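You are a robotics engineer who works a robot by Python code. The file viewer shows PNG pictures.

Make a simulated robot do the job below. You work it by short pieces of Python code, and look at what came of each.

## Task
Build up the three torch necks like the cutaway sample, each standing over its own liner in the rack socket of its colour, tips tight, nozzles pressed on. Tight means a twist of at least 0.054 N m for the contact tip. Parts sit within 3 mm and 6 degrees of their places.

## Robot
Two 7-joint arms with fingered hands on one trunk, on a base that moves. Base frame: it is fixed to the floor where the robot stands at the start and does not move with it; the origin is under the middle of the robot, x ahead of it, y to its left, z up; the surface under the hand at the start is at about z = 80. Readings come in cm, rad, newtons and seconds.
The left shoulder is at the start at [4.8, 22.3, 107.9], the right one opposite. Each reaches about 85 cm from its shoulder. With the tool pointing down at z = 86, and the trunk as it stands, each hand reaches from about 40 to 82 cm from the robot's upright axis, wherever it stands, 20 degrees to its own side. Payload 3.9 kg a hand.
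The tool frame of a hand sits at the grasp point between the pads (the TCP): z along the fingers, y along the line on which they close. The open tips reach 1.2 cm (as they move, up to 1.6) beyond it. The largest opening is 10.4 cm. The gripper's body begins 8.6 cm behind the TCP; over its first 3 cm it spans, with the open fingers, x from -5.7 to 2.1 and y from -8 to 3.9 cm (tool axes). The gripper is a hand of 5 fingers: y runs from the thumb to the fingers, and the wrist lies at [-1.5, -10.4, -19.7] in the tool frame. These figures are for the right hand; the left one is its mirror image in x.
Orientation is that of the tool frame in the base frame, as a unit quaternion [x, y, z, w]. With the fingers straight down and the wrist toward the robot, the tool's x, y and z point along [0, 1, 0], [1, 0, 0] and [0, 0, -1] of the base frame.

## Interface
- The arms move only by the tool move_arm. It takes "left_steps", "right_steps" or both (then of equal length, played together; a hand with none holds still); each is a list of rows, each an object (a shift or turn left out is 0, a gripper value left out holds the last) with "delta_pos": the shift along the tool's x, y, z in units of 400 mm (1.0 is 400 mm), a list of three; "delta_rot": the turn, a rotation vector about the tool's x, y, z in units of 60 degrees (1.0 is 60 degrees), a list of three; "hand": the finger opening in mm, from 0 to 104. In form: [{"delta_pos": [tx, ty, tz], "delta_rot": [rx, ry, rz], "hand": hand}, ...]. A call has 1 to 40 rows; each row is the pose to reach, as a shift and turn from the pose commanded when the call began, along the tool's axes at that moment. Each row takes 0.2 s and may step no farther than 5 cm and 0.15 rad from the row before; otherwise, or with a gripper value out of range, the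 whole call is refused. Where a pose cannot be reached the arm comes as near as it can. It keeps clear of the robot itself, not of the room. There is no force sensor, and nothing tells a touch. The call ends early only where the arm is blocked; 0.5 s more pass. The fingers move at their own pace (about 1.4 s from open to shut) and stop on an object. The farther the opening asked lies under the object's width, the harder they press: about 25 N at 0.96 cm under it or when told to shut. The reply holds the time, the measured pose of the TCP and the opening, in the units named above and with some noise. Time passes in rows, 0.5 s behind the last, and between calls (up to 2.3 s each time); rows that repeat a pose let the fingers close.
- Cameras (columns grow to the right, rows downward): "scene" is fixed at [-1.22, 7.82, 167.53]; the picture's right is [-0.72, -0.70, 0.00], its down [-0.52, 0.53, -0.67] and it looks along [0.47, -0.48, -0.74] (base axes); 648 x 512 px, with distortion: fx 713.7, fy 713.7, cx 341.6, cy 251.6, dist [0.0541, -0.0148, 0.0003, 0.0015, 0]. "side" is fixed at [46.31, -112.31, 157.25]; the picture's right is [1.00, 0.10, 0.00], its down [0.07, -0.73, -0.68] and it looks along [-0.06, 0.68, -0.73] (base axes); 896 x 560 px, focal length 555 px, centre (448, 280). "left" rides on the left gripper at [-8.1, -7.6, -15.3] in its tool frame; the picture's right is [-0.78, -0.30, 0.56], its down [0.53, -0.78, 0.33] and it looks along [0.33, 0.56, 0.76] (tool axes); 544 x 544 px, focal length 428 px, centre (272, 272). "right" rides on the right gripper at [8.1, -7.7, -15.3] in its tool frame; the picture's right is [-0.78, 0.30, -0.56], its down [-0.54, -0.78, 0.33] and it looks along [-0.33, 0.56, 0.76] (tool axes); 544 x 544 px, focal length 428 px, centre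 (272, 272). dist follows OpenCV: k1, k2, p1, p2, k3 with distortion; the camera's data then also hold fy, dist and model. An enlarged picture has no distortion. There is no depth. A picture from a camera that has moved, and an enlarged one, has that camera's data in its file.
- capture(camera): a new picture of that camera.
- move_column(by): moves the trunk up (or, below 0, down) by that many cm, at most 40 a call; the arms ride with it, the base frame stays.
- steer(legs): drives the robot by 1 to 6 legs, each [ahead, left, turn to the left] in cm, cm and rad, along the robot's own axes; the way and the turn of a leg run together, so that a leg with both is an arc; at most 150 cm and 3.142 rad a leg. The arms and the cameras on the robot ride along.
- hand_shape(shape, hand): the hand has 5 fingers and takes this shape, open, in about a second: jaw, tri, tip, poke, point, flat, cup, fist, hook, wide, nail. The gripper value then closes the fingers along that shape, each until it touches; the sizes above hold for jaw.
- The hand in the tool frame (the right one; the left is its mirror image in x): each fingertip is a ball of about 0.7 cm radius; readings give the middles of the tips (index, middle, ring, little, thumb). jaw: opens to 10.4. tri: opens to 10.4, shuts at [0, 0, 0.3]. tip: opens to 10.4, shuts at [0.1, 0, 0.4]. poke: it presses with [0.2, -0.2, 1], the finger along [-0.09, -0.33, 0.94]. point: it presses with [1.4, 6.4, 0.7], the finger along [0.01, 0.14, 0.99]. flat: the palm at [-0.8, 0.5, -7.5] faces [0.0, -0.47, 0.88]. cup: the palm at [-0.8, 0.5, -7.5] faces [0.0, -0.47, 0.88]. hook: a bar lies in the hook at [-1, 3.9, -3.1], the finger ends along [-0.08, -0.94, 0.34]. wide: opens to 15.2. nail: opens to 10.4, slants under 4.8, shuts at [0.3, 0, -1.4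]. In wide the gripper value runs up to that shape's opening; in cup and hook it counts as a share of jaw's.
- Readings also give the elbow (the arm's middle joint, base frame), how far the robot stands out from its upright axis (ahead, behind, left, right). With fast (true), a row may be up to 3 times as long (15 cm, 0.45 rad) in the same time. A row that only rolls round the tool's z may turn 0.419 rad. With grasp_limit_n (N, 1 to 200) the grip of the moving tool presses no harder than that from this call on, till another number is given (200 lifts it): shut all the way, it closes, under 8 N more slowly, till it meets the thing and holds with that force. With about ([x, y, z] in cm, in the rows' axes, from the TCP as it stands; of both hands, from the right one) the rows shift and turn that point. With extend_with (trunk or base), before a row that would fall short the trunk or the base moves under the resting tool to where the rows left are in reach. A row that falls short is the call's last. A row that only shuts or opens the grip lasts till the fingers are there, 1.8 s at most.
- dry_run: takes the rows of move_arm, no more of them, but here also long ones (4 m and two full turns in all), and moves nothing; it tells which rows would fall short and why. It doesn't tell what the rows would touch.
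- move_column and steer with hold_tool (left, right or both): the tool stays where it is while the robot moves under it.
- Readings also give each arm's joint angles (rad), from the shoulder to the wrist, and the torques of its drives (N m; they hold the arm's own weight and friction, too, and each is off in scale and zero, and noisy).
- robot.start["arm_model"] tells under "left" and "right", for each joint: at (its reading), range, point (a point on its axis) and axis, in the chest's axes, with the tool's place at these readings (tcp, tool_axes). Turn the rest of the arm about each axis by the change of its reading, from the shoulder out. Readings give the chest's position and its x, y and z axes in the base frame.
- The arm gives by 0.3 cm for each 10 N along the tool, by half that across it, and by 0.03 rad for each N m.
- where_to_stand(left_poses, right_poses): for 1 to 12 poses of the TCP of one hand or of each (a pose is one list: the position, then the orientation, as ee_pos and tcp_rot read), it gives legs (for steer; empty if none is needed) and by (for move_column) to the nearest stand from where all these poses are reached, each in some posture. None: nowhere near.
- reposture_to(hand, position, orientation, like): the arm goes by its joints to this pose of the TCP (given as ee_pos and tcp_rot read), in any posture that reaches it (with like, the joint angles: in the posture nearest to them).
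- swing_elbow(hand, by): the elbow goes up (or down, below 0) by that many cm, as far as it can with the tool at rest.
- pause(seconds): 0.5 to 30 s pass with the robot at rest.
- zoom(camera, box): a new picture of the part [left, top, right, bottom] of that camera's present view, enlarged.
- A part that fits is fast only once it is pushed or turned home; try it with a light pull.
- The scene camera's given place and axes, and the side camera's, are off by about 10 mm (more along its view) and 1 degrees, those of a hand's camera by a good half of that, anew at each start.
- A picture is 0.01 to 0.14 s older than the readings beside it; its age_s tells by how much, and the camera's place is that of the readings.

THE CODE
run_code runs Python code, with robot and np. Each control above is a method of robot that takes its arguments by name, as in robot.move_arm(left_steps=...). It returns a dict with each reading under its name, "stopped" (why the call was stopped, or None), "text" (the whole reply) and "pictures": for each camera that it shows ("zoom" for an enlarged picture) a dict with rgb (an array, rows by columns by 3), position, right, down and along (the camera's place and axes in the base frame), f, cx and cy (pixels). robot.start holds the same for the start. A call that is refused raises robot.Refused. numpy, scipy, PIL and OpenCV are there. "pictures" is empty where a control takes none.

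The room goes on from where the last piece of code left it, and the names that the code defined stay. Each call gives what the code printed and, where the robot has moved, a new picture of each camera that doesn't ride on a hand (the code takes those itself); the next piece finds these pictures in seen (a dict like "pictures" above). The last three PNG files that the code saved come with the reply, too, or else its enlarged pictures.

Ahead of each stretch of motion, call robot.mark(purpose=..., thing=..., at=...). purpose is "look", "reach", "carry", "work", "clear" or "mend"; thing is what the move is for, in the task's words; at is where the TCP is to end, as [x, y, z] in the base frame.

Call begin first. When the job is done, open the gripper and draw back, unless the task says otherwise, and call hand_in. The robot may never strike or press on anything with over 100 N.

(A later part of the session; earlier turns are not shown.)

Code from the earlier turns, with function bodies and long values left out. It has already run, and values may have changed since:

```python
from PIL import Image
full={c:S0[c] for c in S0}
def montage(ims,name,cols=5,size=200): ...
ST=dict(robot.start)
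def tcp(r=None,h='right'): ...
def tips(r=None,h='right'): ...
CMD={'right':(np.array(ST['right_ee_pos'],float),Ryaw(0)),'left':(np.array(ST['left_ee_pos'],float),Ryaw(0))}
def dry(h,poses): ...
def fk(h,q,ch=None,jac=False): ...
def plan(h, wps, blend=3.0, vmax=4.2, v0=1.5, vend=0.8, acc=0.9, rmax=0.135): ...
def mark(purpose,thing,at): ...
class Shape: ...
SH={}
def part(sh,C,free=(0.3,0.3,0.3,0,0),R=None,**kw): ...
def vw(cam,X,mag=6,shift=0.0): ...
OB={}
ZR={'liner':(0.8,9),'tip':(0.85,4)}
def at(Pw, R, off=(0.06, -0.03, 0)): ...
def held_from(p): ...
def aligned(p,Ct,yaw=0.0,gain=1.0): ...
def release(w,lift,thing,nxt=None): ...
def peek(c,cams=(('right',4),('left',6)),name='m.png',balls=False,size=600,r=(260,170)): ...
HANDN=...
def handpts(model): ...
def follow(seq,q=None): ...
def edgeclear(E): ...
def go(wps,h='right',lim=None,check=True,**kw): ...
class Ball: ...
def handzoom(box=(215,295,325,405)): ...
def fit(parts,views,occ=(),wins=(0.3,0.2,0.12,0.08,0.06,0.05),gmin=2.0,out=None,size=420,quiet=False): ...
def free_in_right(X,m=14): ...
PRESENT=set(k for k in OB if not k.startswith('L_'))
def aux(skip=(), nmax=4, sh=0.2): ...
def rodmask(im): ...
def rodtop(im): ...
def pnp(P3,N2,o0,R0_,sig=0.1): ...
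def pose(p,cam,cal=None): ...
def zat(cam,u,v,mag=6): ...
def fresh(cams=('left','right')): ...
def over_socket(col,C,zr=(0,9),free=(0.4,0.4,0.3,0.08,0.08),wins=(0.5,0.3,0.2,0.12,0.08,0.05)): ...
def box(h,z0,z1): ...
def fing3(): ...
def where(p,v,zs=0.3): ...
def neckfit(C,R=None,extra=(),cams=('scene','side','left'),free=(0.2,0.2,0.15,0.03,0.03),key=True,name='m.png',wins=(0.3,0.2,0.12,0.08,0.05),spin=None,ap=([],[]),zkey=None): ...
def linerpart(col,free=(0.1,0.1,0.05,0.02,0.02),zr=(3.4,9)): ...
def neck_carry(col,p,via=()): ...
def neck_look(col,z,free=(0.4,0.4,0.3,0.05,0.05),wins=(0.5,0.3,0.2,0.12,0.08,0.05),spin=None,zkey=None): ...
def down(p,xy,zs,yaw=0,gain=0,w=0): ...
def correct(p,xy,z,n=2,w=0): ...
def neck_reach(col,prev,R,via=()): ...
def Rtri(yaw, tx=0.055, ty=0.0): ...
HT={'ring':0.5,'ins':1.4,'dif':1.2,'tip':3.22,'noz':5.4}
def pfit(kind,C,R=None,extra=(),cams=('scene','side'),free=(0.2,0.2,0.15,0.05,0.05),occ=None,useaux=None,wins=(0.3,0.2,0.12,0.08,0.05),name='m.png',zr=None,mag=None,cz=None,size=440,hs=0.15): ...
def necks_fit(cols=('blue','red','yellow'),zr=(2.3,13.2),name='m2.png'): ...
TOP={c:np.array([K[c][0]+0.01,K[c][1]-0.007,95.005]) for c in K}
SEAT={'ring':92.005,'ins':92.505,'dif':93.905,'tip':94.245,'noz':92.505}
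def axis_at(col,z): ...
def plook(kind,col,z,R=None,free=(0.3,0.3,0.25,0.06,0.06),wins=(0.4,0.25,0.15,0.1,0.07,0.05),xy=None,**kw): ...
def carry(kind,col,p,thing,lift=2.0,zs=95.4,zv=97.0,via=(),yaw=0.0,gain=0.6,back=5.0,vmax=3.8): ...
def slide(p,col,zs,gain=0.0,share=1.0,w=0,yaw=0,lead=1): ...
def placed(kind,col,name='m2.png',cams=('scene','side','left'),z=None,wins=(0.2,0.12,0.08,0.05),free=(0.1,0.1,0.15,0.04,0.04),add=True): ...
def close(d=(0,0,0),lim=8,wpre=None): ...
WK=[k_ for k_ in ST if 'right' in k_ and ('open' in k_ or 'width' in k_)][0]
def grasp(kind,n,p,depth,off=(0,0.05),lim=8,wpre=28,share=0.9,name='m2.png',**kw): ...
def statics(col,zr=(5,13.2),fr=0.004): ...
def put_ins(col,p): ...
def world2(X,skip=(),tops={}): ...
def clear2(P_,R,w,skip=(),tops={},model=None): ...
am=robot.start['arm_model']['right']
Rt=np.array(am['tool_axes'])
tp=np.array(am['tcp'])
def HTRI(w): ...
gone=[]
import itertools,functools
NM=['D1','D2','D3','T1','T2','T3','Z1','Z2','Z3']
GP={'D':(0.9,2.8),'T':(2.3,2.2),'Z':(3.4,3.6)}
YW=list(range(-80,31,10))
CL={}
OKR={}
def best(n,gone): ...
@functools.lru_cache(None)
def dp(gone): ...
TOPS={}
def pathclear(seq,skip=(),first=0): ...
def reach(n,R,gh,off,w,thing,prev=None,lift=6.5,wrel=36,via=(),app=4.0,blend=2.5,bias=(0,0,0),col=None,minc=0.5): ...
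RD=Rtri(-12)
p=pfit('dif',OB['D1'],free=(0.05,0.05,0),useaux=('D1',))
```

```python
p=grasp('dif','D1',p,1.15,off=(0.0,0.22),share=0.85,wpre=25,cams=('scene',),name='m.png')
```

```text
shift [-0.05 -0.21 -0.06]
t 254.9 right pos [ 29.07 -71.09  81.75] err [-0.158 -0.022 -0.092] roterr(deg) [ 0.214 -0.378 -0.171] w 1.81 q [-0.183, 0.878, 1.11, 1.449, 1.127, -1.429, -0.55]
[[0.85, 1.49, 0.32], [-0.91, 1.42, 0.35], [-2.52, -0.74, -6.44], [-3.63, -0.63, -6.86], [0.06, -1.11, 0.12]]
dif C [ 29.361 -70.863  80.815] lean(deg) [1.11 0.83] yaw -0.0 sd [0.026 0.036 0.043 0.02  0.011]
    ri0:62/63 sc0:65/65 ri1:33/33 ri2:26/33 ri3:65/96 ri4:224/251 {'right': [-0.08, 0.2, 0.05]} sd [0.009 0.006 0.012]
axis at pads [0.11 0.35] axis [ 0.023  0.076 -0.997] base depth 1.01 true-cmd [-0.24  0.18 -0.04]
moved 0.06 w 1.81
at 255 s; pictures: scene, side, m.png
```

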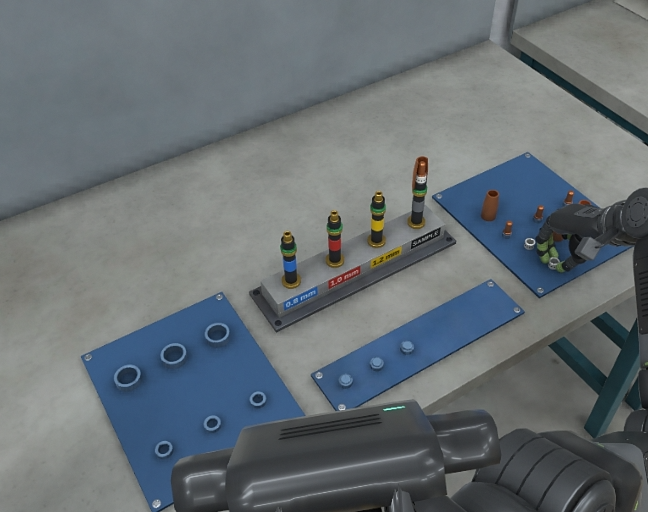

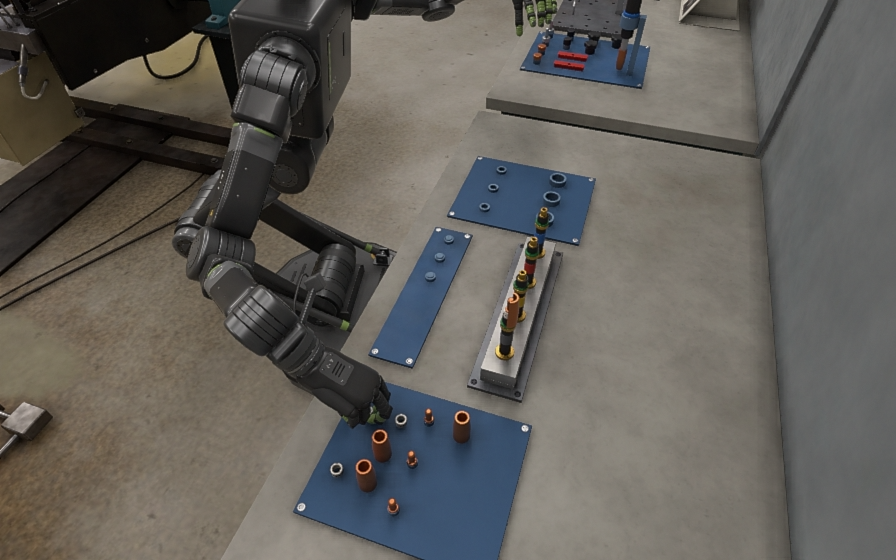

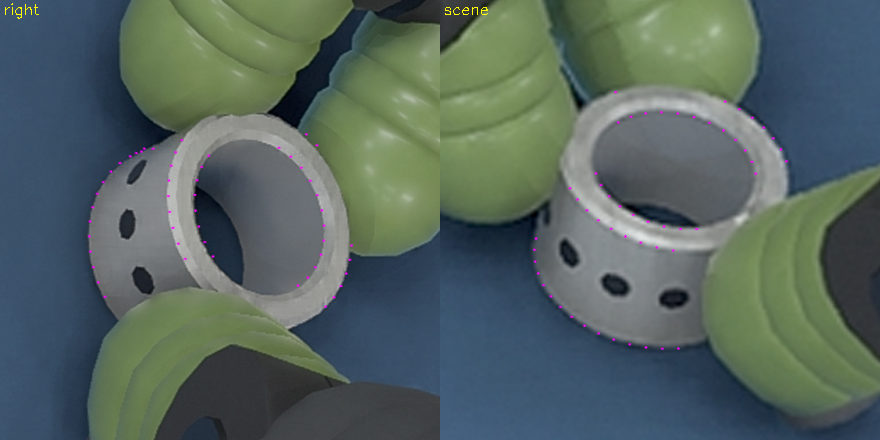

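```python
def carry(kind,col,p,thing,lift=2.0,zs=95.4,zv=97.0,via=(),yaw=0.0,gain=0.6,back=5.0,vmax=3.8,n=None,minc=0.5,blend=2.5):
    C=p['C']; t=TOP[col]; wf=aligned(p,[t[0],t[1],zs],yaw,gain)
    last=np.array(via[-1][0][:2]) if via else C[:2]; d=last-t[:2]; d/=np.linalg.norm(d)
    wps=[aligned(p,C+[0,0,lift],gain=0)]+[aligned(p,v_[0],yaw*v_[1],gain) for v_ in via]
    wps+=[aligned(p,[t[0]+d[0]*back,t[1]+d[1]*back,zv],yaw*0.9,gain),aligned(p,[t[0],t[1],zv],yaw,gain),wf]
    kw=dict(blend=blend,v0=0.6,vend=0.35,acc=0.6,vmax=vmax); seq=plan('right',wps,**kw)
    H=held_from(p); r={'noz':1.3,'tip':0.7}.get(kind,0.9); ax=H[1][:,2]
    M=HTRI(ST[WK])+[(tuple(H[0]+ax*r*0.5),tuple(H[0]+ax*max(r*0.5,HT[kind]-r)),r)]
    pc=min((clear2(P_,R_,0,(n,col),TOPS,M)[0],i) for i,(P_,R_,w) in enumerate(seq)); print('path clearance',pc,len(seq))
    if pc[0][0]<minc: raise RuntimeError('plan')
    mark('carry',thing,wf[0]-[0,0,zs-SEAT[kind]]); go(wps,**kw); PRESENT.discard(n); print(ST['right_fingertips'],ST['right_elbow']); fresh()
carry('dif','blue',p,'white diffuser',lift=6,zs=95.3,zv=96.7,via=[((38,-55,93.5),0.45)],yaw=26,n='D1',back=6)
p=plook('dif','blue',95.3,cz=0.0)
```

```text
path clearance ((1.72, 'D2', 1), 0) 19
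t 259.1 right pos [ 54.73 -36.51  96.33] err [0.006 0.084 0.006] roterr(deg) [ 0.318 -0.012 -0.236] w 1.21 q [-0.429, 2.087, 0.461, 1.74, 1.843, -0.648, 0.225]
[[0.96, 1.41, 0.39], [-0.94, 1.26, 0.41], [-2.62, -0.39, -6.56], [-3.67, -0.6, -6.94], [0.01, -1.08, 0.19]] [15.32, -50.46, 121.34]
dif C [ 54.975 -36.4    95.228] lean(deg) [0.29 0.74] yaw -0.0 sd [0.019 0.011 0.007 0.016 0.009]
neck C [ 54.717 -36.283  82.006] lean(deg) [ 0.18 -0.27] yaw 0.0 sd [0. 0.]
    ri0:47/52 ri1:170/236 ri2:86/98 ri3:98/110 sc0:47/51 sc1:237/274 sc2:89/110 sc3:111/133 si0:40/49 si1:186/274 si2:91/113 si3:114/142 le0:34/40 le1:242/308 le2:93/107 le3:108/125 {'left': [-0.05, 0.04, 0.09], 'right': [0.02, -0.01, 0.12]} sd [0.018 0.068 0.024 0.023 0.013 0.043]
axis at pads [0.07 0.24] axis [ 0.028  0.074 -0.997] base depth 1.24 true-cmd [0.03 0.07 0.12]
off axis [ 0.223 -0.065] z 95.228 above seat 1.368
at 259 s; pictures: scene, side, m.png
```

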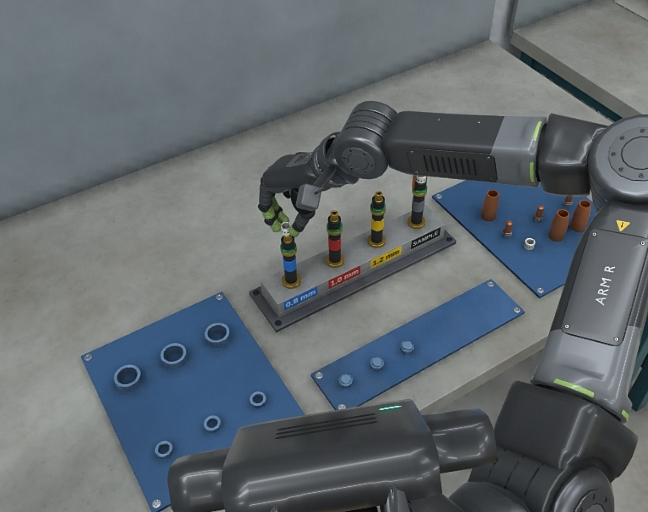

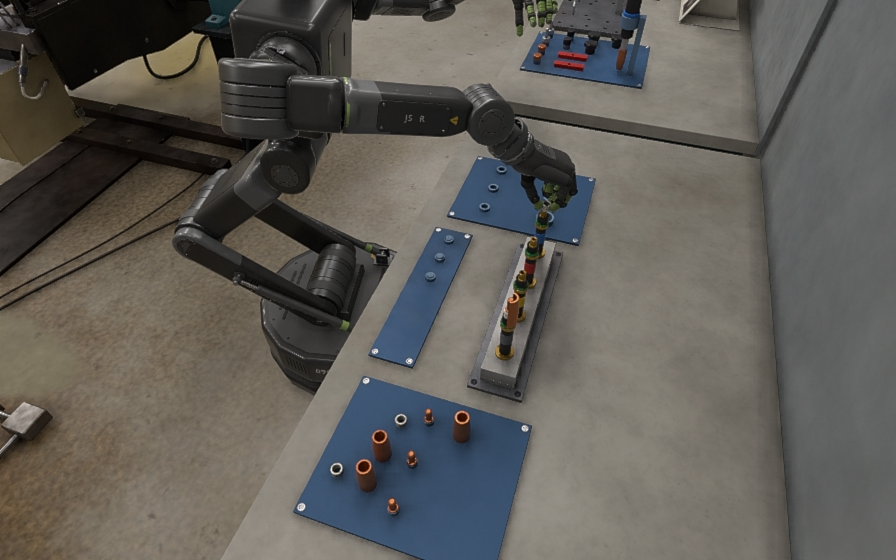

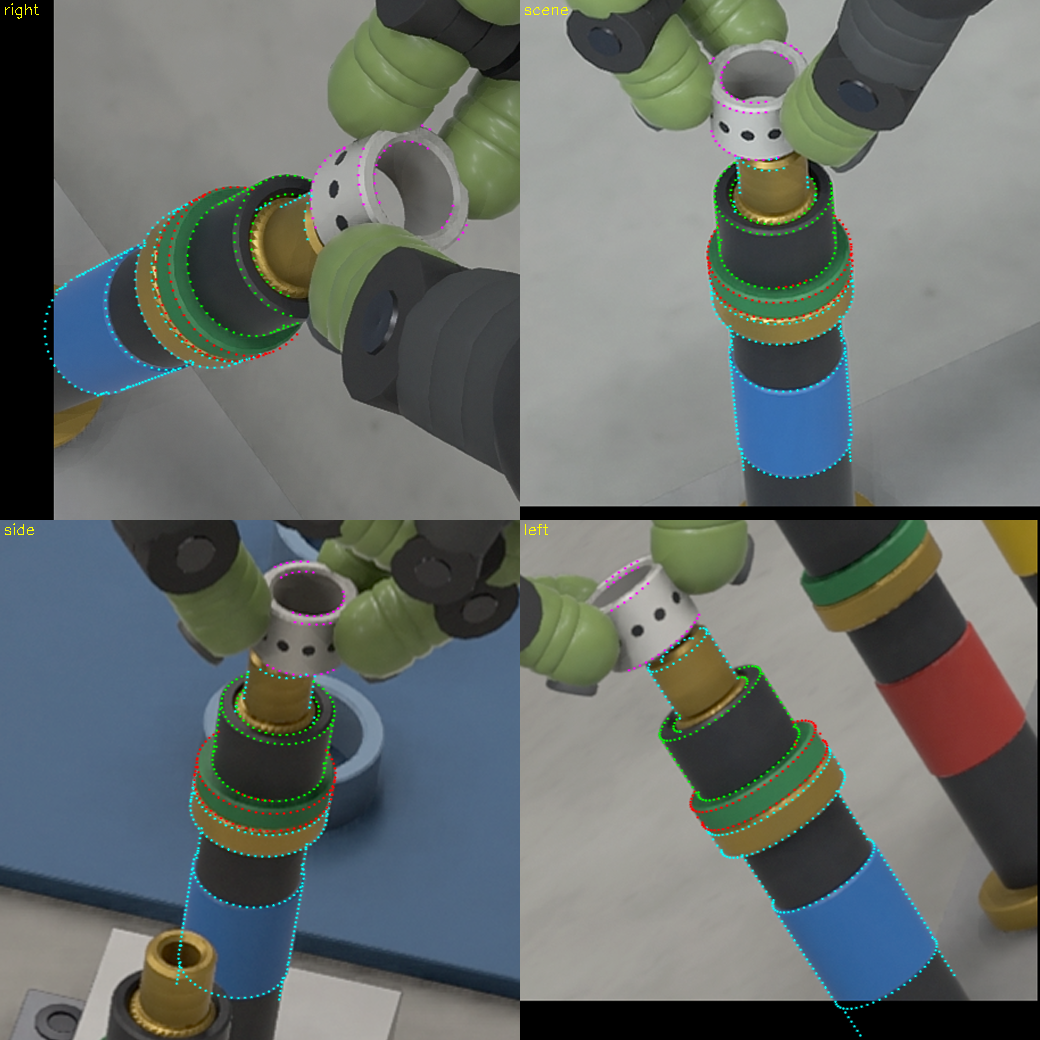

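```python
def put_dif(col,p,tol=0.11):
    for i in range(3):
        if np.linalg.norm(p['off'][:2])<tol: break
        z0=p['C'][2]; slide(p,col,[(z0+95.15)/2,95.15],share=0.85,lead=2); p=plook('dif',col,95.15,cz=0.0,wins=(0.25,0.15,0.1,0.07,0.05),name='m2.png')
    if np.linalg.norm(p['off'][:2])<tol:
        slide(p,col,[95.1,95.0,94.87,94.7],share=0.7); p=plook('dif',col,94.8,cz=0.0,wins=(0.25,0.15,0.1,0.07,0.05),name='m3.png')
        if p['C'][2]<94.85:
            slide(p,col,[94.45,94.15,93.95,93.83],share=0.6); p=plook('dif',col,93.9,cz=0.0,wins=(0.25,0.15,0.1,0.07,0.05))
    return p
p=put_dif('blue',p)
```

```text
t 259.8 right pos [ 54.47 -36.36  96.26] err [-0.064  0.179  0.014] roterr(deg) [ 0.318 -0.012 -0.236] w 1.21 q [-0.422, 2.086, 0.457, 1.751, 1.834, -0.646, 0.236]
dif C [ 54.817 -36.259  95.209] lean(deg) [0.37 0.46] yaw -0.0 sd [0.02  0.012 0.007 0.018 0.01 ]
neck C [ 54.717 -36.283  82.006] lean(deg) [ 0.18 -0.28] yaw 0.0 sd [0. 0.]
    ri0:46/46 ri1:172/231 ri2:81/94 ri3:86/92 sc0:46/50 sc1:217/258 sc2:96/110 sc3:104/123 si0:40/47 si1:203/284 si2:93/113 si3:118/142 le0:37/41 le1:246/302 le2:83/107 le3:111/125 {'left': [-0.04, 0.05, 0.08], 'right': [0.0, -0.09, -0.03]} sd [0.018 0.067 0.024 0.024 0.013 0.045]
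axis at pads [0.11 0.37] axis [ 0.023  0.074 -0.997] base depth 1.05 true-cmd [-0.06  0.09 -0.02]
off axis [0.065 0.076] z 95.209 above seat 1.349
t 261.0 right pos [ 54.36 -36.61  95.68] err [-0.127 -0.02  -0.057] roterr(deg) [ 0.318 -0.012 -0.236] w 1.21 q [-0.428, 2.079, 0.449, 1.756, 1.822, -0.635, 0.237]
dif C [ 54.692 -36.408  94.61 ] lean(deg) [ 0.29 -0.14] yaw 0.0 sd [0.019 0.011 0.007 0.017 0.009]
neck C [ 54.717 -36.283  82.006] lean(deg) [ 0.11 -0.44] yaw 0.0 sd [0. 0.]
    ri0:45/45 ri1:195/243 ri2:75/81 ri3:63/77 sc0:45/47 sc1:225/261 sc2:96/106 sc3:83/100 si0:49/55 si1:185/262 si2:97/113 si3:92/116 le0:41/44 le1:234/263 le2:90/107 le3:109/125 {'left': [-0.05, 0.07, 0.1], 'right': [-0.04, -0.18, -0.05]} sd [0.018 0.067 0.024 0.023 0.012 0.04 ]
axis at pads [0.27 0.43] axis [ 0.013  0.07  -0.997] base depth 1.05 true-cmd [-0.16 -0.2  -0.11]
off axis [-0.059 -0.075] z 94.61 above seat 0.75
t 262.1 right pos [ 54.45 -36.48  95.01] err [-0.07   0.062  0.053] roterr(deg) [ 0.318 -0.012 -0.236] w 1.2 q [-0.442, 2.082, 0.443, 1.759, 1.81, -0.614, 0.251]
dif C [ 54.744 -36.3    93.874] lean(deg) [0.14 0.48] yaw -0.0 sd [0.021 0.011 0.007 0.017 0.009]
neck C [ 54.717 -36.283  82.006] lean(deg) [ 0.21 -0.25] yaw 0.0 sd [0. 0.]
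    ri0:43/45 ri1:193/239 ri2:66/71 ri3:39/49 sc0:43/45 sc1:236/273 sc2:82/97 sc3:53/57 si0:40/53 si1:188/272 si2:92/113 si3:64/79 le0:33/43 le1:227/261 le2:86/107 le3:75/85 {'left': [-0.05, 0.06, 0.1], 'right': [0.06, 0.06, 0.12]} sd [0.019 0.071 0.026 0.025 0.014 0.044]
axis at pads [0.07 0.24] axis [ 0.024  0.07  -0.997] base depth 1.27 true-cmd [-0.01  0.12  0.18]
off axis [-0.005  0.03 ] z 93.874 above seat 0.014
at 262 s; pictures: scene, side, m2.png, m3.png, m.png
```

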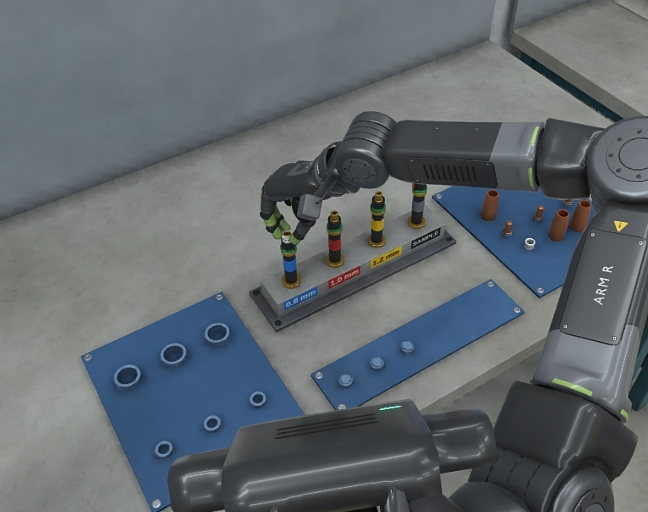

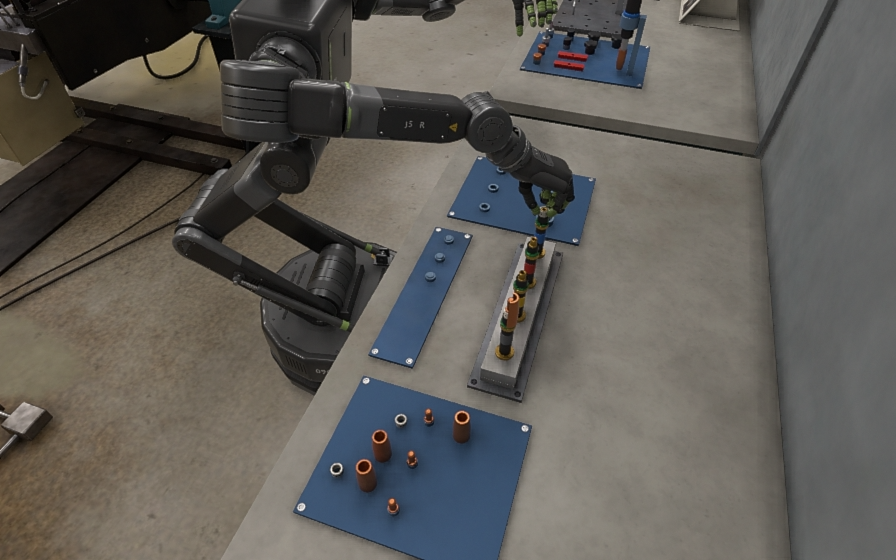

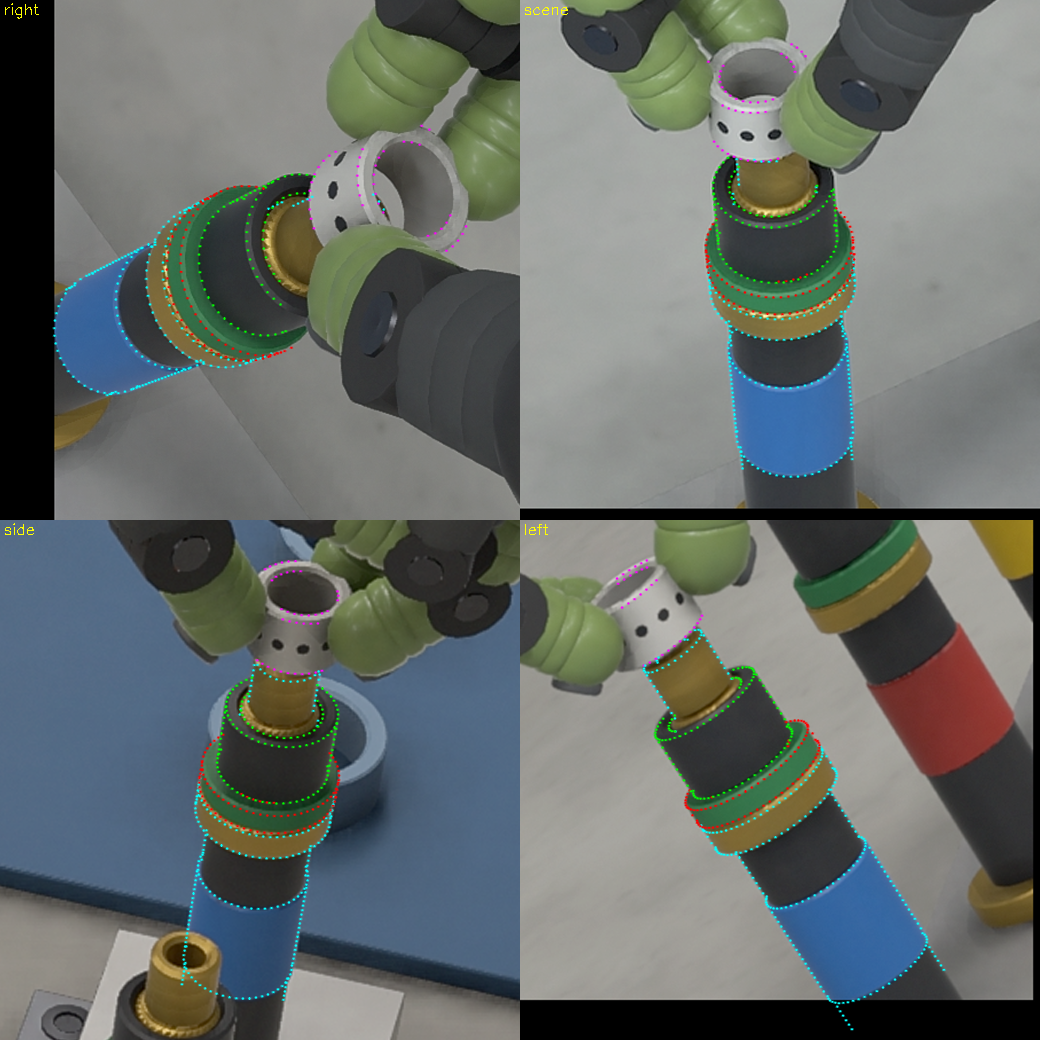

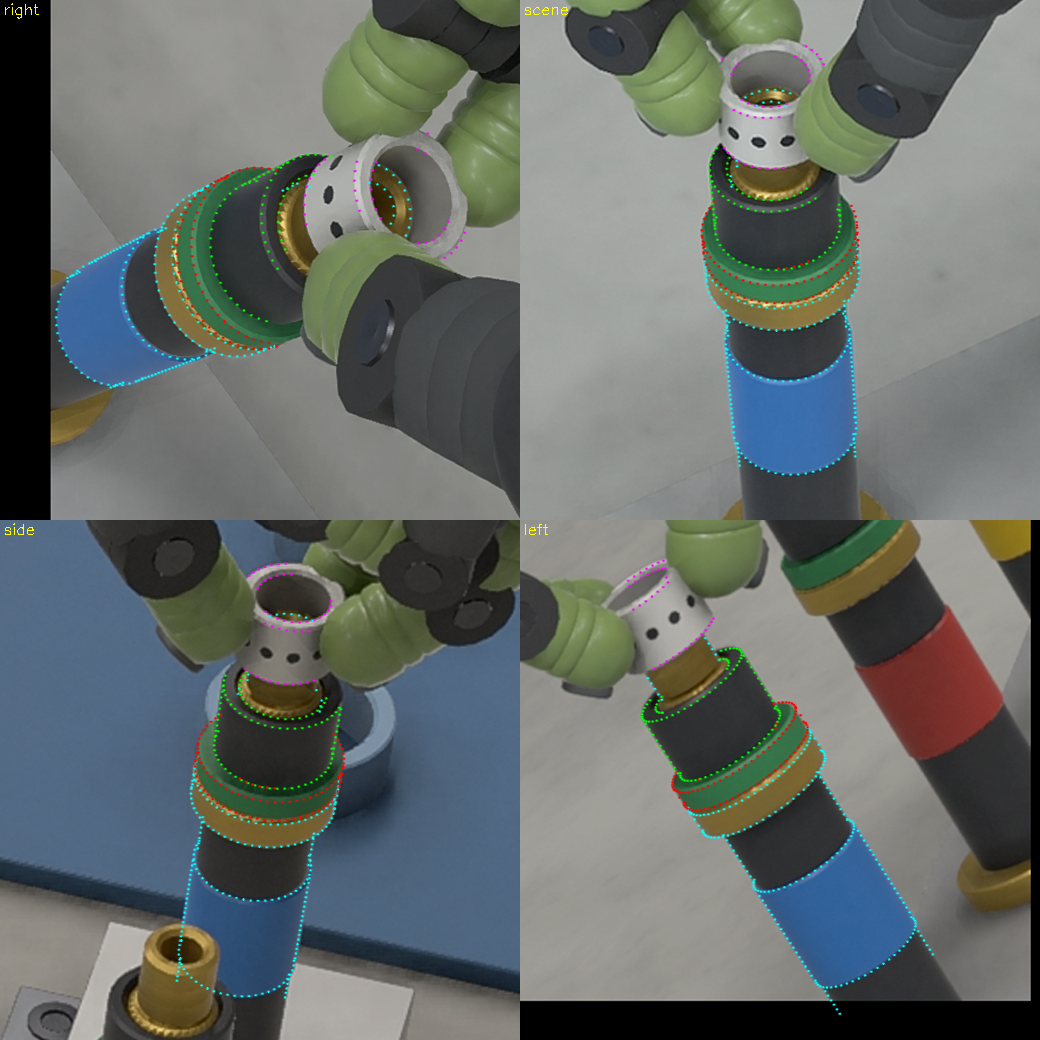

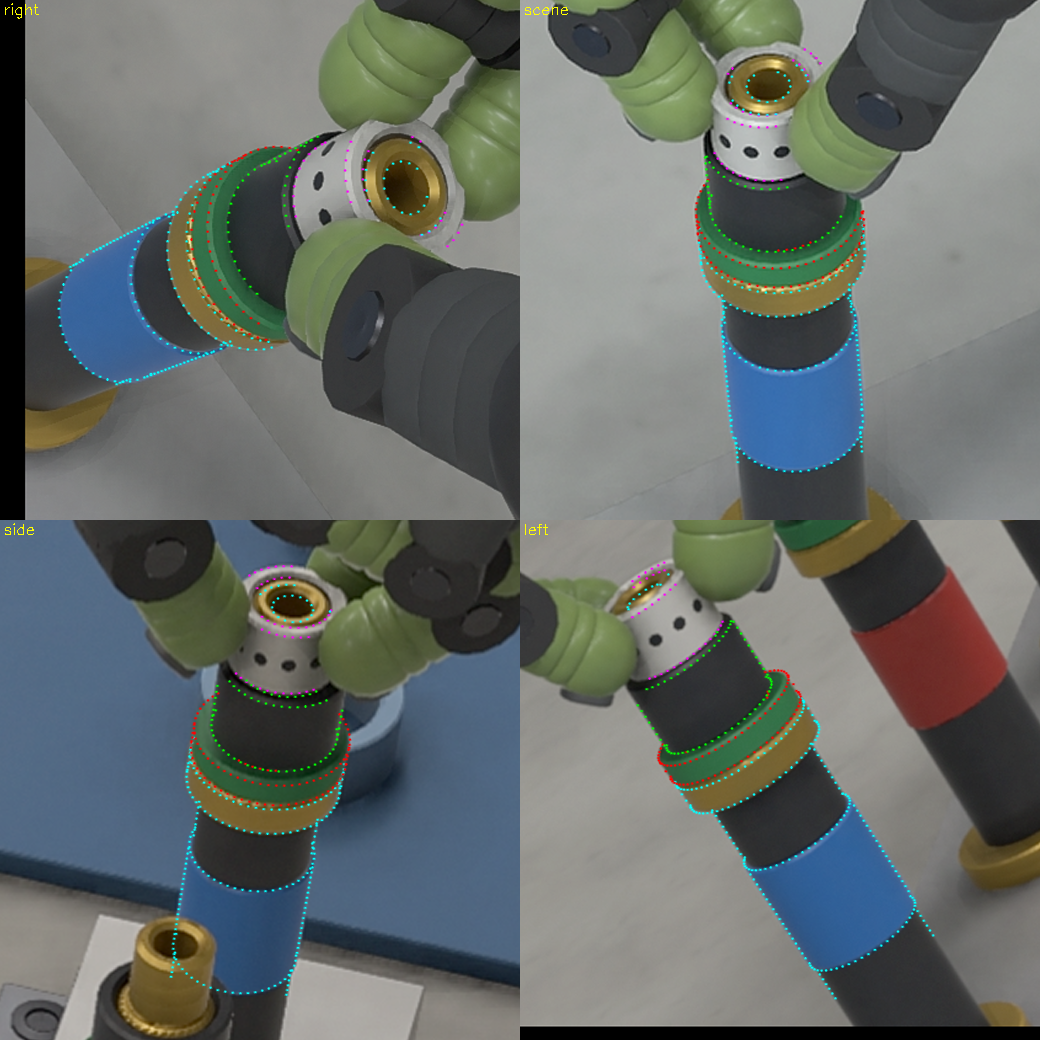

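```python
RT=Rtri(-68)
reach('T1',RT,2.2,(0,0.15,0.27),22,'contact tip',prev='white diffuser',wrel=28,lift=3.5,via=[((46.5,-41.5,98.5),Rtri(0)),((39.5,-60,95.5),Rtri(-45))],app=6.5,col='blue',bias=(-0.05,0.15,0.05)); print(ST['right_elbow'])
q=placed('dif','blue',name='m3.png')
p=pfit('tip',OB['T1'],free=(0.03,0.03,0,0.01,0.01),useaux=('T1',),zr=ZR['tip'],cz=2.0); print(ST['right_fingertips'])
```

```text
path clearance ((1.16, 'Z1', 1), 17) 18
every row is in reach 31.1
t 263.5 right pos [ 54.43 -36.52  95.01] err [-0.09   0.022  0.053] roterr(deg) [ 0.318 -0.012 -0.236] w 2.76 q [-0.442, 2.08, 0.442, 1.761, 1.808, -0.614, 0.25]
t 267.5 right pos [ 38.77 -71.19  82.97] err [-0.073 -0.065 -0.199] roterr(deg) [ 0.19  -0.401  0.047] w 2.08 q [0.07, 1.07, 0.49, 1.536, 0.487, -1.454, 0.846]
[5.4, -51.58, 93.0]
dif C [ 54.734 -36.31   93.856] lean(deg) [-0.29  0.05] yaw 0.0 sd [0.007 0.009 0.005 0.007 0.007]
neck C [ 54.717 -36.283  82.006] lean(deg) [ 0.15 -0.19] yaw 0.0 sd [0. 0.]
    sc0:134/141 sc1:132/205 sc2:97/110 sc3:78/103 si0:132/141 si1:155/201 si2:96/113 si3:91/115 le0:100/131 le1:131/178 le2:89/107 le3:100/109 {'left': [-0.06, -0.01, 0.07]} sd [0.02  0.075 0.027]
blue dif off [-0.014  0.02 ] above seat -0.004
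tip C [ 38.867 -71.107  80.758] lean(deg) [0.33 0.18] yaw -0.0 sd [0.015 0.018 0.008 0.009]
    ri0:55/77 sc0:0/9 si0:21/93 ri1:197/264 ri2:33/33 {'right': [0.06, 0.29, -0.11]} sd [0.007 0.012 0.017]
axis at pads [-0.03  0.19] axis [ 0.014  0.054 -0.998] base depth 2.11 true-cmd [-0.02  0.22 -0.31]
[[0.92, 1.87, 0.47], [-0.87, 1.79, 0.39], [-2.52, -0.7, -5.51], [-3.59, -0.81, -6.1], [-0.01, -1.92, 0.3]]
at 268 s; pictures: scene, side, m3.png, m.png
```

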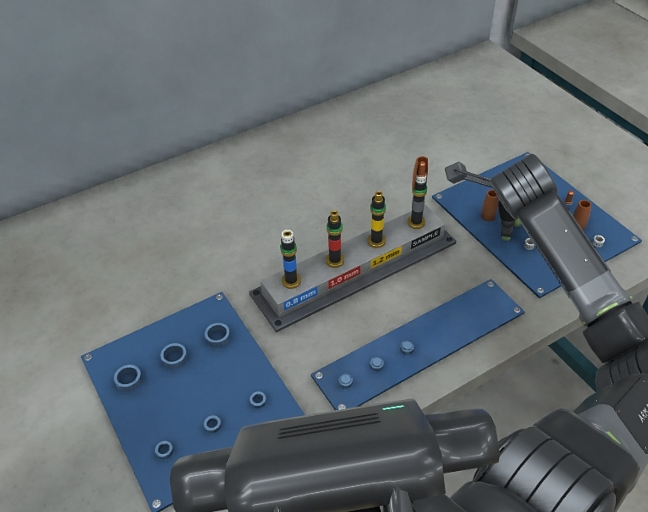

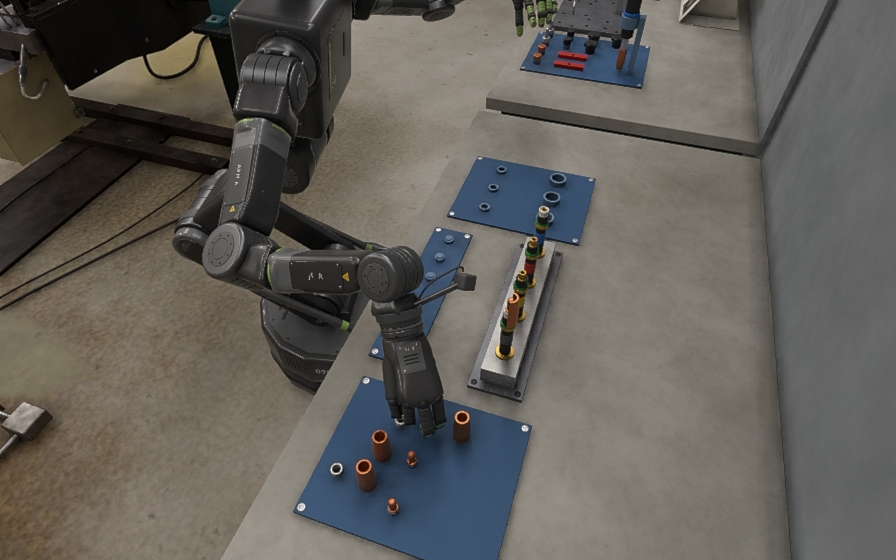

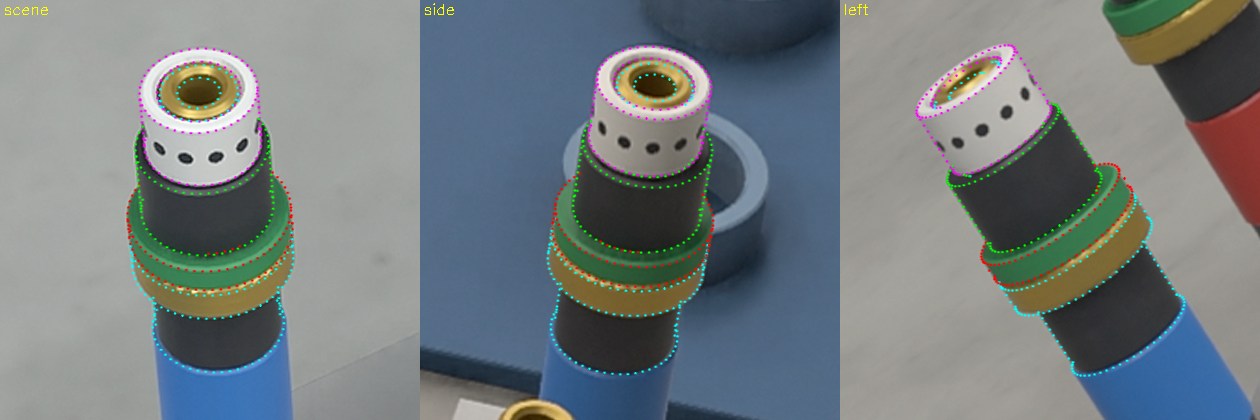

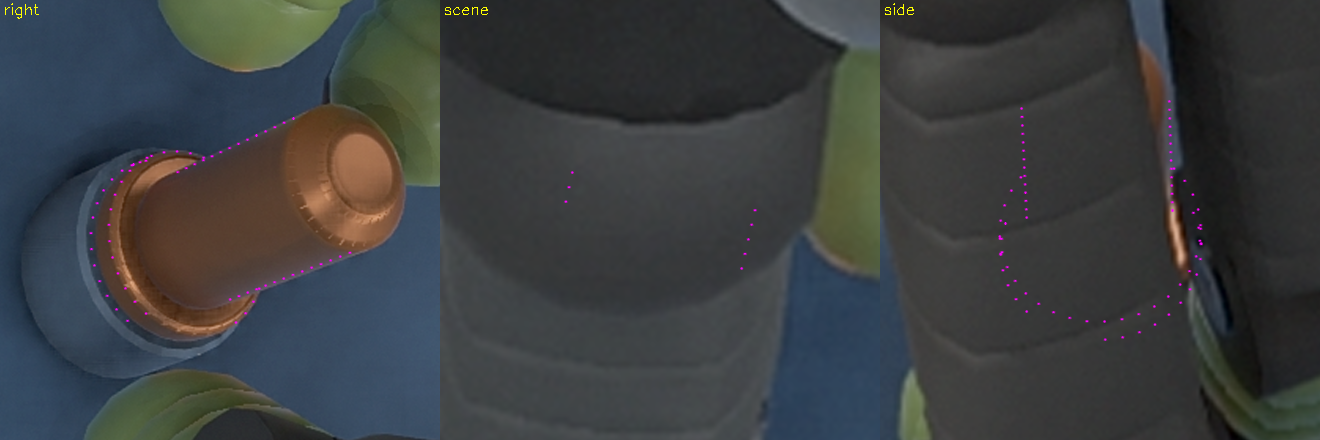

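```python
print(SH['tip'].__dict__); print(SH['noz'].__dict__)
p=grasp('tip','T1',p,2.42,off=(0.0,0.2),share=0.85,wpre=19,cams=(),name='m.png',zr=ZR['tip'],cz=2.0,free=(0.05,0.05,0.03,0.04,0.04))
A=handzoom((215,295,325,405)); Image.fromarray(A).save('m2.png')
```

```text
{'prof': array([[0.  , 0.  , 0.  , 0.  ],
       [0.3 , 0.  , 0.  , 0.  ],
       [0.3 , 0.9 , 0.  , 0.  ],
       [0.69, 0.9 , 1.  , 1.  ],
       [0.69, 1.15, 1.  , 0.  ],
       [0.5 , 1.25, 0.  , 1.  ],
       [0.5 , 3.  , 0.  , 0.  ],
       [0.27, 3.22, 0.  , 0.  ],
       [0.  , 3.22, 0.  , 0.  ]]), 'res': 0.02, 'z0': np.float64(0.0), 'm': array([[False, False, False, ..., False, False, False],
       [False, False, False, ..., False, False, False],
       [ True,  True,  True, ..., False, False, False],
       ...,
       [False, False, False, ..., False, False, False],
       [False, False, False, ..., False, False, False],
       [False, False, False, ..., False, False, False]], shape=(164, 37))}
{'prof': array([[1.  , 0.  , 0.  , 0.  ],
       [1.29, 0.  , 1.  , 1.  ],
       [1.29, 3.2 , 0.  , 1.  ],
       [1.  , 5.4 , 1.  , 0.  ],
       [0.79, 5.4 , 1.  , 0.  ],
       [1.  , 3.2 , 0.  , 0.  ]]), 'res': 0.02, 'z0': np.float64(0.0), 'm': array([[False, False, False, ..., False, False, False],
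       [False, False, False, ..., False, False, False],
       [False, False, False, ..., False, False, False],
       ...,
       [False, False, False, ..., False, False, False],
       [False, False, False, ..., False, False, False],
       [False, False, False, ..., False, False, False]], shape=(273, 67))}
shift [-0.03  0.    0.27]
t 269.2 right pos [ 38.76 -71.09  82.96] err [-0.057  0.034 -0.474] roterr(deg) [ 0.212 -0.513  0.05 ] w 0.01 q [0.07, 1.072, 0.494, 1.541, 0.489, -1.461, 0.846]
[[0.92, 0.78, 0.6], [-0.93, 0.56, 0.38], [-2.47, -0.69, -5.99], [-3.71, -0.81, -6.57], [-0.11, -0.87, 0.3]]
tip C [ 38.857 -71.096  80.75 ] lean(deg) [-1.07  2.23] yaw 0.0 sd [0.041 0.042 0.029 0.021 0.027]
    ri0:14/20 ri1:204/264 ri2:33/33 {'right': [-0.02, 0.15, 0.01]} sd [0.008 0.013 0.018]
axis at pads [0.04 0.09] axis [ 0.007  0.012 -1.   ] base depth 2.23 true-cmd [-0.08  0.18 -0.46]
moved 0.03 w 0.01
at 269 s; pictures: scene, side, m.png, m2.png
```

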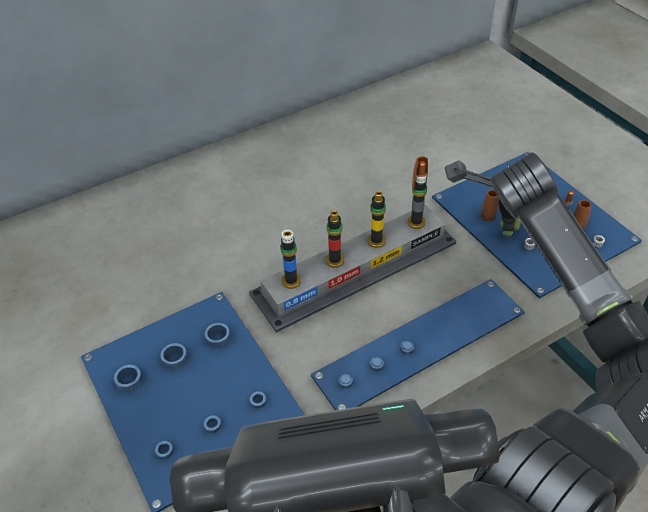

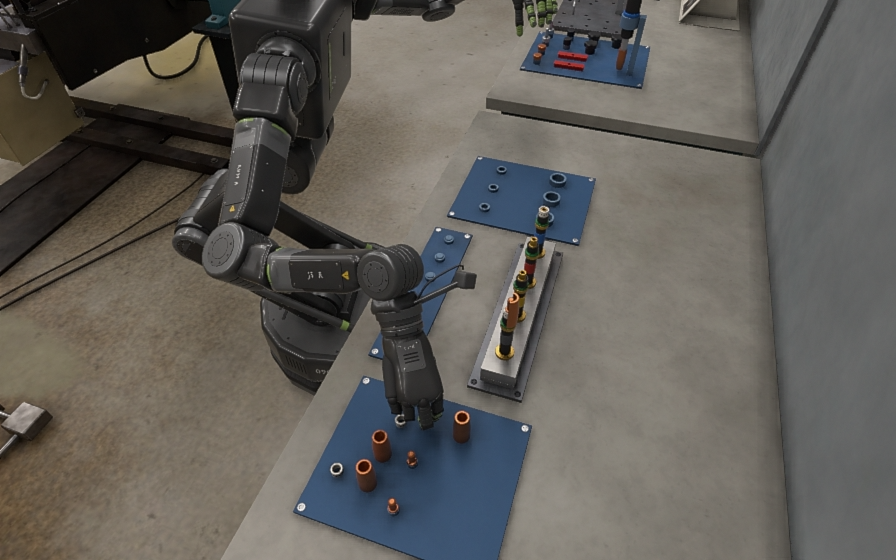

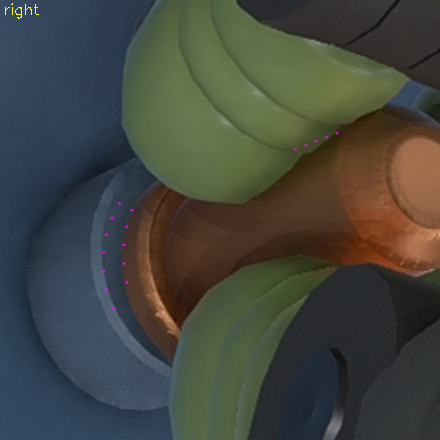

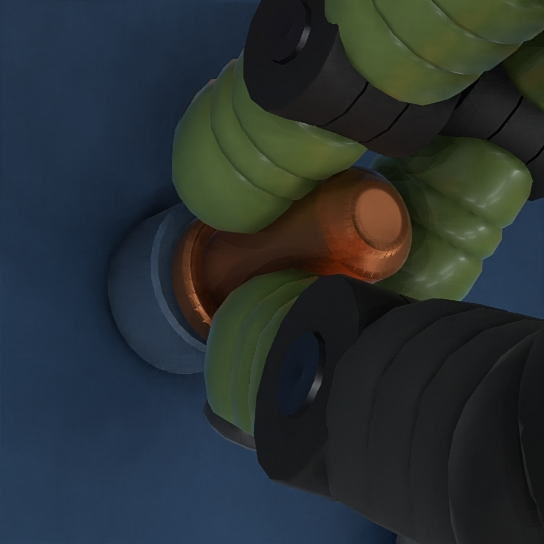

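```python
def tipshape(rs=0.3,zs=0.0,top=3.22,rt=0.27,zc=2.98):
    return Shape([(0,zs,0,0),(rs,zs,1,1),(rs,0.9,0,0),(0.69,0.9,1,1),(0.69,1.15,0,0),(0.5,1.25,0,1),(0.5,zc,1,1),(rt,top,1,0),(0,top,0,0)])
SH['tip']=tipshape()
ims=[]
for n in ('T2','T3'):
    q=part('tip',OB[n],(0.05,0.05,0.05),name=n,zr=(0.85,4)); vs=[vw('side',OB[n]+[0,0,2],6),vw('scene',OB[n]+[0,0,2],6)]
    if n=='T2': vs.append(vw('right',OB[n]+[0,0,2],6,0.2))
    fit([q],vs,out=ims,wins=(0.15,0.1,0.06,0.04))
def fing3b(s=0.66):
    T=tips(); t,R=tcp()
    return [(T[i],T[i]+R@np.array([0,2.2,-2.3]),s) for i in (0,1)]+[(T[4],T[4]+R@np.array([0,-1.8,-3]),s+0.08)]
q=part('tip',OB['T1']+[0,0,0.1],(0.1,0.1,0.15,0.06,0.06),name='T1',zr=(0.85,4)); v=vw('right',OB['T1']+[0,0,2],5,0.15); ap,av=aux(skip=('T1',))
o=[]; fit([q]+ap,[v]+av,fing3b(),out=o,wins=(0.2,0.15,0.1,0.06,0.04)); where(q,v)
montage(ims+o[:1],'m.png',3,420)
```

```text
T2 C [ 37.331 -77.939  80.756] lean(deg) [0. 0.] yaw 0.0 sd [0.007 0.016 0.032]
    si0:98/114 sc0:16/112 ri0:57/110 {'right': [0.02, -0.02, 0.03]} sd [0.041 0.12  0.108]
T3 C [ 35.844 -84.8    80.838] lean(deg) [0. 0.] yaw 0.0 sd [0.005 0.007 0.011]
    si0:99/114 sc0:86/111 {} sd []
T1 C [ 38.781 -71.096  80.843] lean(deg) [-0.06 -0.24] yaw -0.0 sd [0.038 0.065 0.103 0.013 0.018]
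    ri0:62/86 ri1:201/264 ri2:33/33 {'right': [-0.02, 0.15, 0.01]} sd [0.008 0.013 0.018]
axis at pads [-0.03  0.15] axis [ 0.007  0.058 -0.998] base depth 2.13 true-cmd [-0.08  0.18 -0.46]
at 269 s; pictures: m.png
```

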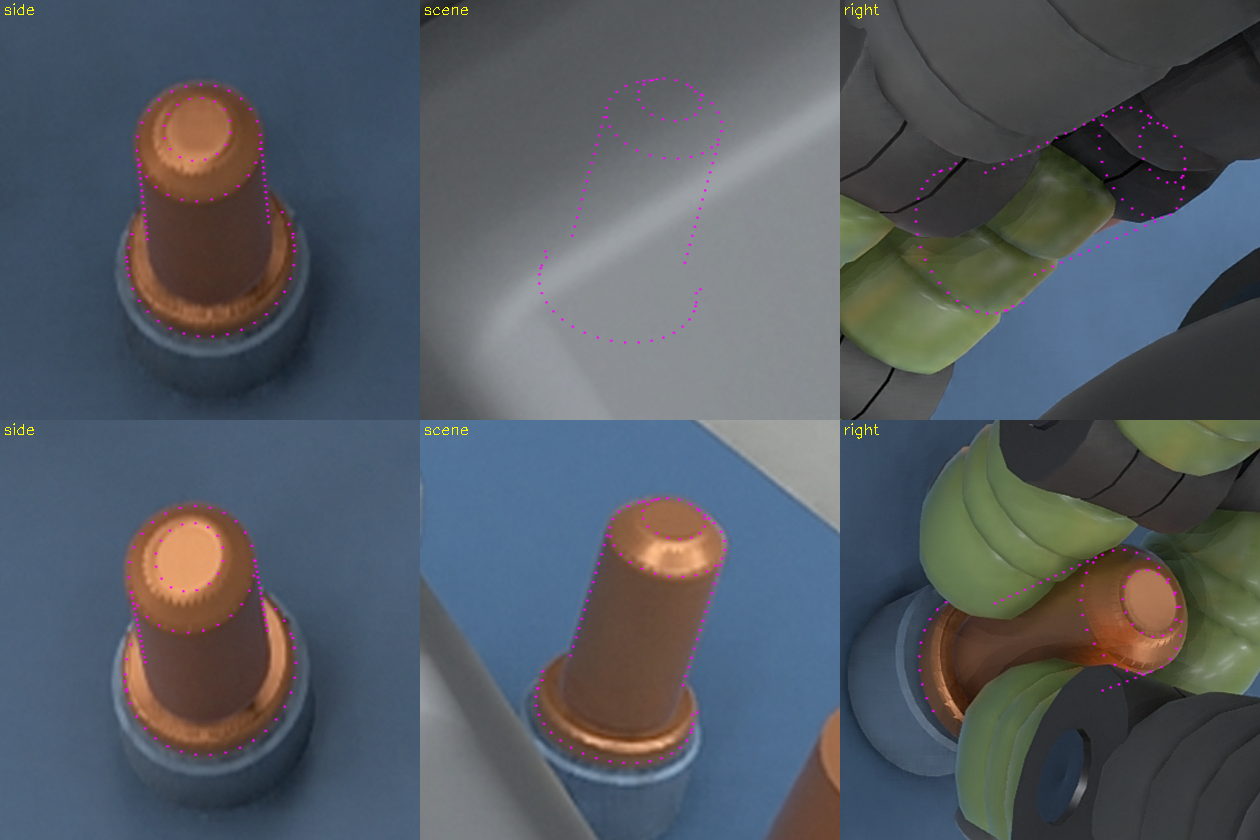

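```python
for q_ in ([0.07, 1.07, 0.49, 1.536, 0.487, -1.454, 0.846],ST['right_joint angles']): print(fk('right',np.array(q_))[0].round(3))
print(CMD['right'][0],{k_:v for k_,v in ST.items() if 'right' in k_ or 'chest' in k_})
r=robot.capture(camera='right'); print(r['text'][:600]); print(r['pictures']['right']['position'],full['right']['position'])
```

```text
[ 38.708 -70.798  83.113]
[ 38.685 -70.725  83.371]
[ 38.817 -71.124  83.434] {'right_ee_pos': [38.76, -71.09, 82.96], 'right_tcp_rot': [0.981, 0.191, 0.01, 0.026], 'right_width': 0.01, 'right_shape': 'tri', 'right_fingertips': [[0.92, 0.78, 0.6], [-0.93, 0.56, 0.38], [-2.47, -0.69, -5.99], [-3.71, -0.81, -6.57], [-0.11, -0.87, 0.3]], 'right_joint angles': [0.07, 1.072, 0.494, 1.541, 0.489, -1.461, 0.846], 'right_joint torques': [5.92, 15.07, 5.26, 3.17, -0.93, 0.46, -0.1], 'right_elbow': [5.81, -51.33, 93.24], 'chest position': [0.87, 0.01, 108.25], 'chest axes': [[0.9913, 0.0002, -0.132], [0.0, 1.0, 0.0011], [0.132, -0.0011, 0.9913]], "right joints allow a turn about the tool's z of": [1.745, -1.92], 'stopped in row 16 (right hand)': 'the arm was blocked; the commanded pose is now the measured one'}
taken
[ 42.88 -60.15  98.12] [ 42.88 -60.15  98.12]
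at 269 s; pictures: none, as the robot has not moved
```

```python
p=q; p['C']=p['C']+[0,0,0.25]; p['R']=np.eye(3)
SEAT['tip']=94.2
carry('tip','blue',p,'contact tip',lift=6,zs=95.45,zv=96.8,via=[((39.5,-58,94),0.3)],yaw=113,n='T1',back=6,gain=0)
p=plook('tip','blue',95.45,cz=0.8,occ=fing3b(),zr=(0.85,4))
peek(p['C']+[0,0,1.0],cams=(('right',5),('scene',6),('side',6),('left',6)),name='m2.png',size=520,r=(270,130))
```

```text
path clearance ((1.45, 'Z1', 1), 0) 22
t 274.1 right pos [ 54.63 -36.3   97.7 ] err [-0.143 -0.007 -0.091] roterr(deg) [-0.057 -0.029 -0.285] w 0.01 q [1.176, 0.942, -0.391, 1.484, 1.475, -1.614, -0.452]
[[1.05, 0.61, 0.52], [-0.88, 0.64, 0.23], [-2.52, -0.46, -6.61], [-3.7, -0.48, -7.12], [-0.13, -0.69, 0.28]] [23.15, -48.33, 99.02]
tip C [ 54.744 -36.147  95.666] lean(deg) [ 0.62 -1.93] yaw 0.0 sd [0.028 0.039 0.011 0.011 0.014]
neck C [ 54.717 -36.283  82.006] lean(deg) [ 0.14 -0.22] yaw 0.0 sd [0. 0.]
    ri0:47/78 ri1:168/265 ri2:82/100 ri3:70/100 ri4:105/115 sc0:31/72 sc1:207/292 sc2:90/110 sc3:74/103 sc4:109/121 si0:36/65 si1:197/294 si2:84/113 si3:91/114 si4:117/137 le0:20/48 le1:159/271 le2:86/107 le3:95/109 le4:103/131 {'left': [-0.06, 0.04, 0.1], 'right': [0.02, -0.04, -0.01]} sd [0.018 0.069 0.024 0.025 0.004 0.043]
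axis at pads [0.02 0.16] axis [-0.033  0.039 -0.999] base depth 2.03 true-cmd [-0.12 -0.05 -0.1 ]
off axis [-0.009  0.191] z 95.666 above seat 1.466
at 274 s; pictures: scene, side, m.png, m2.png
```

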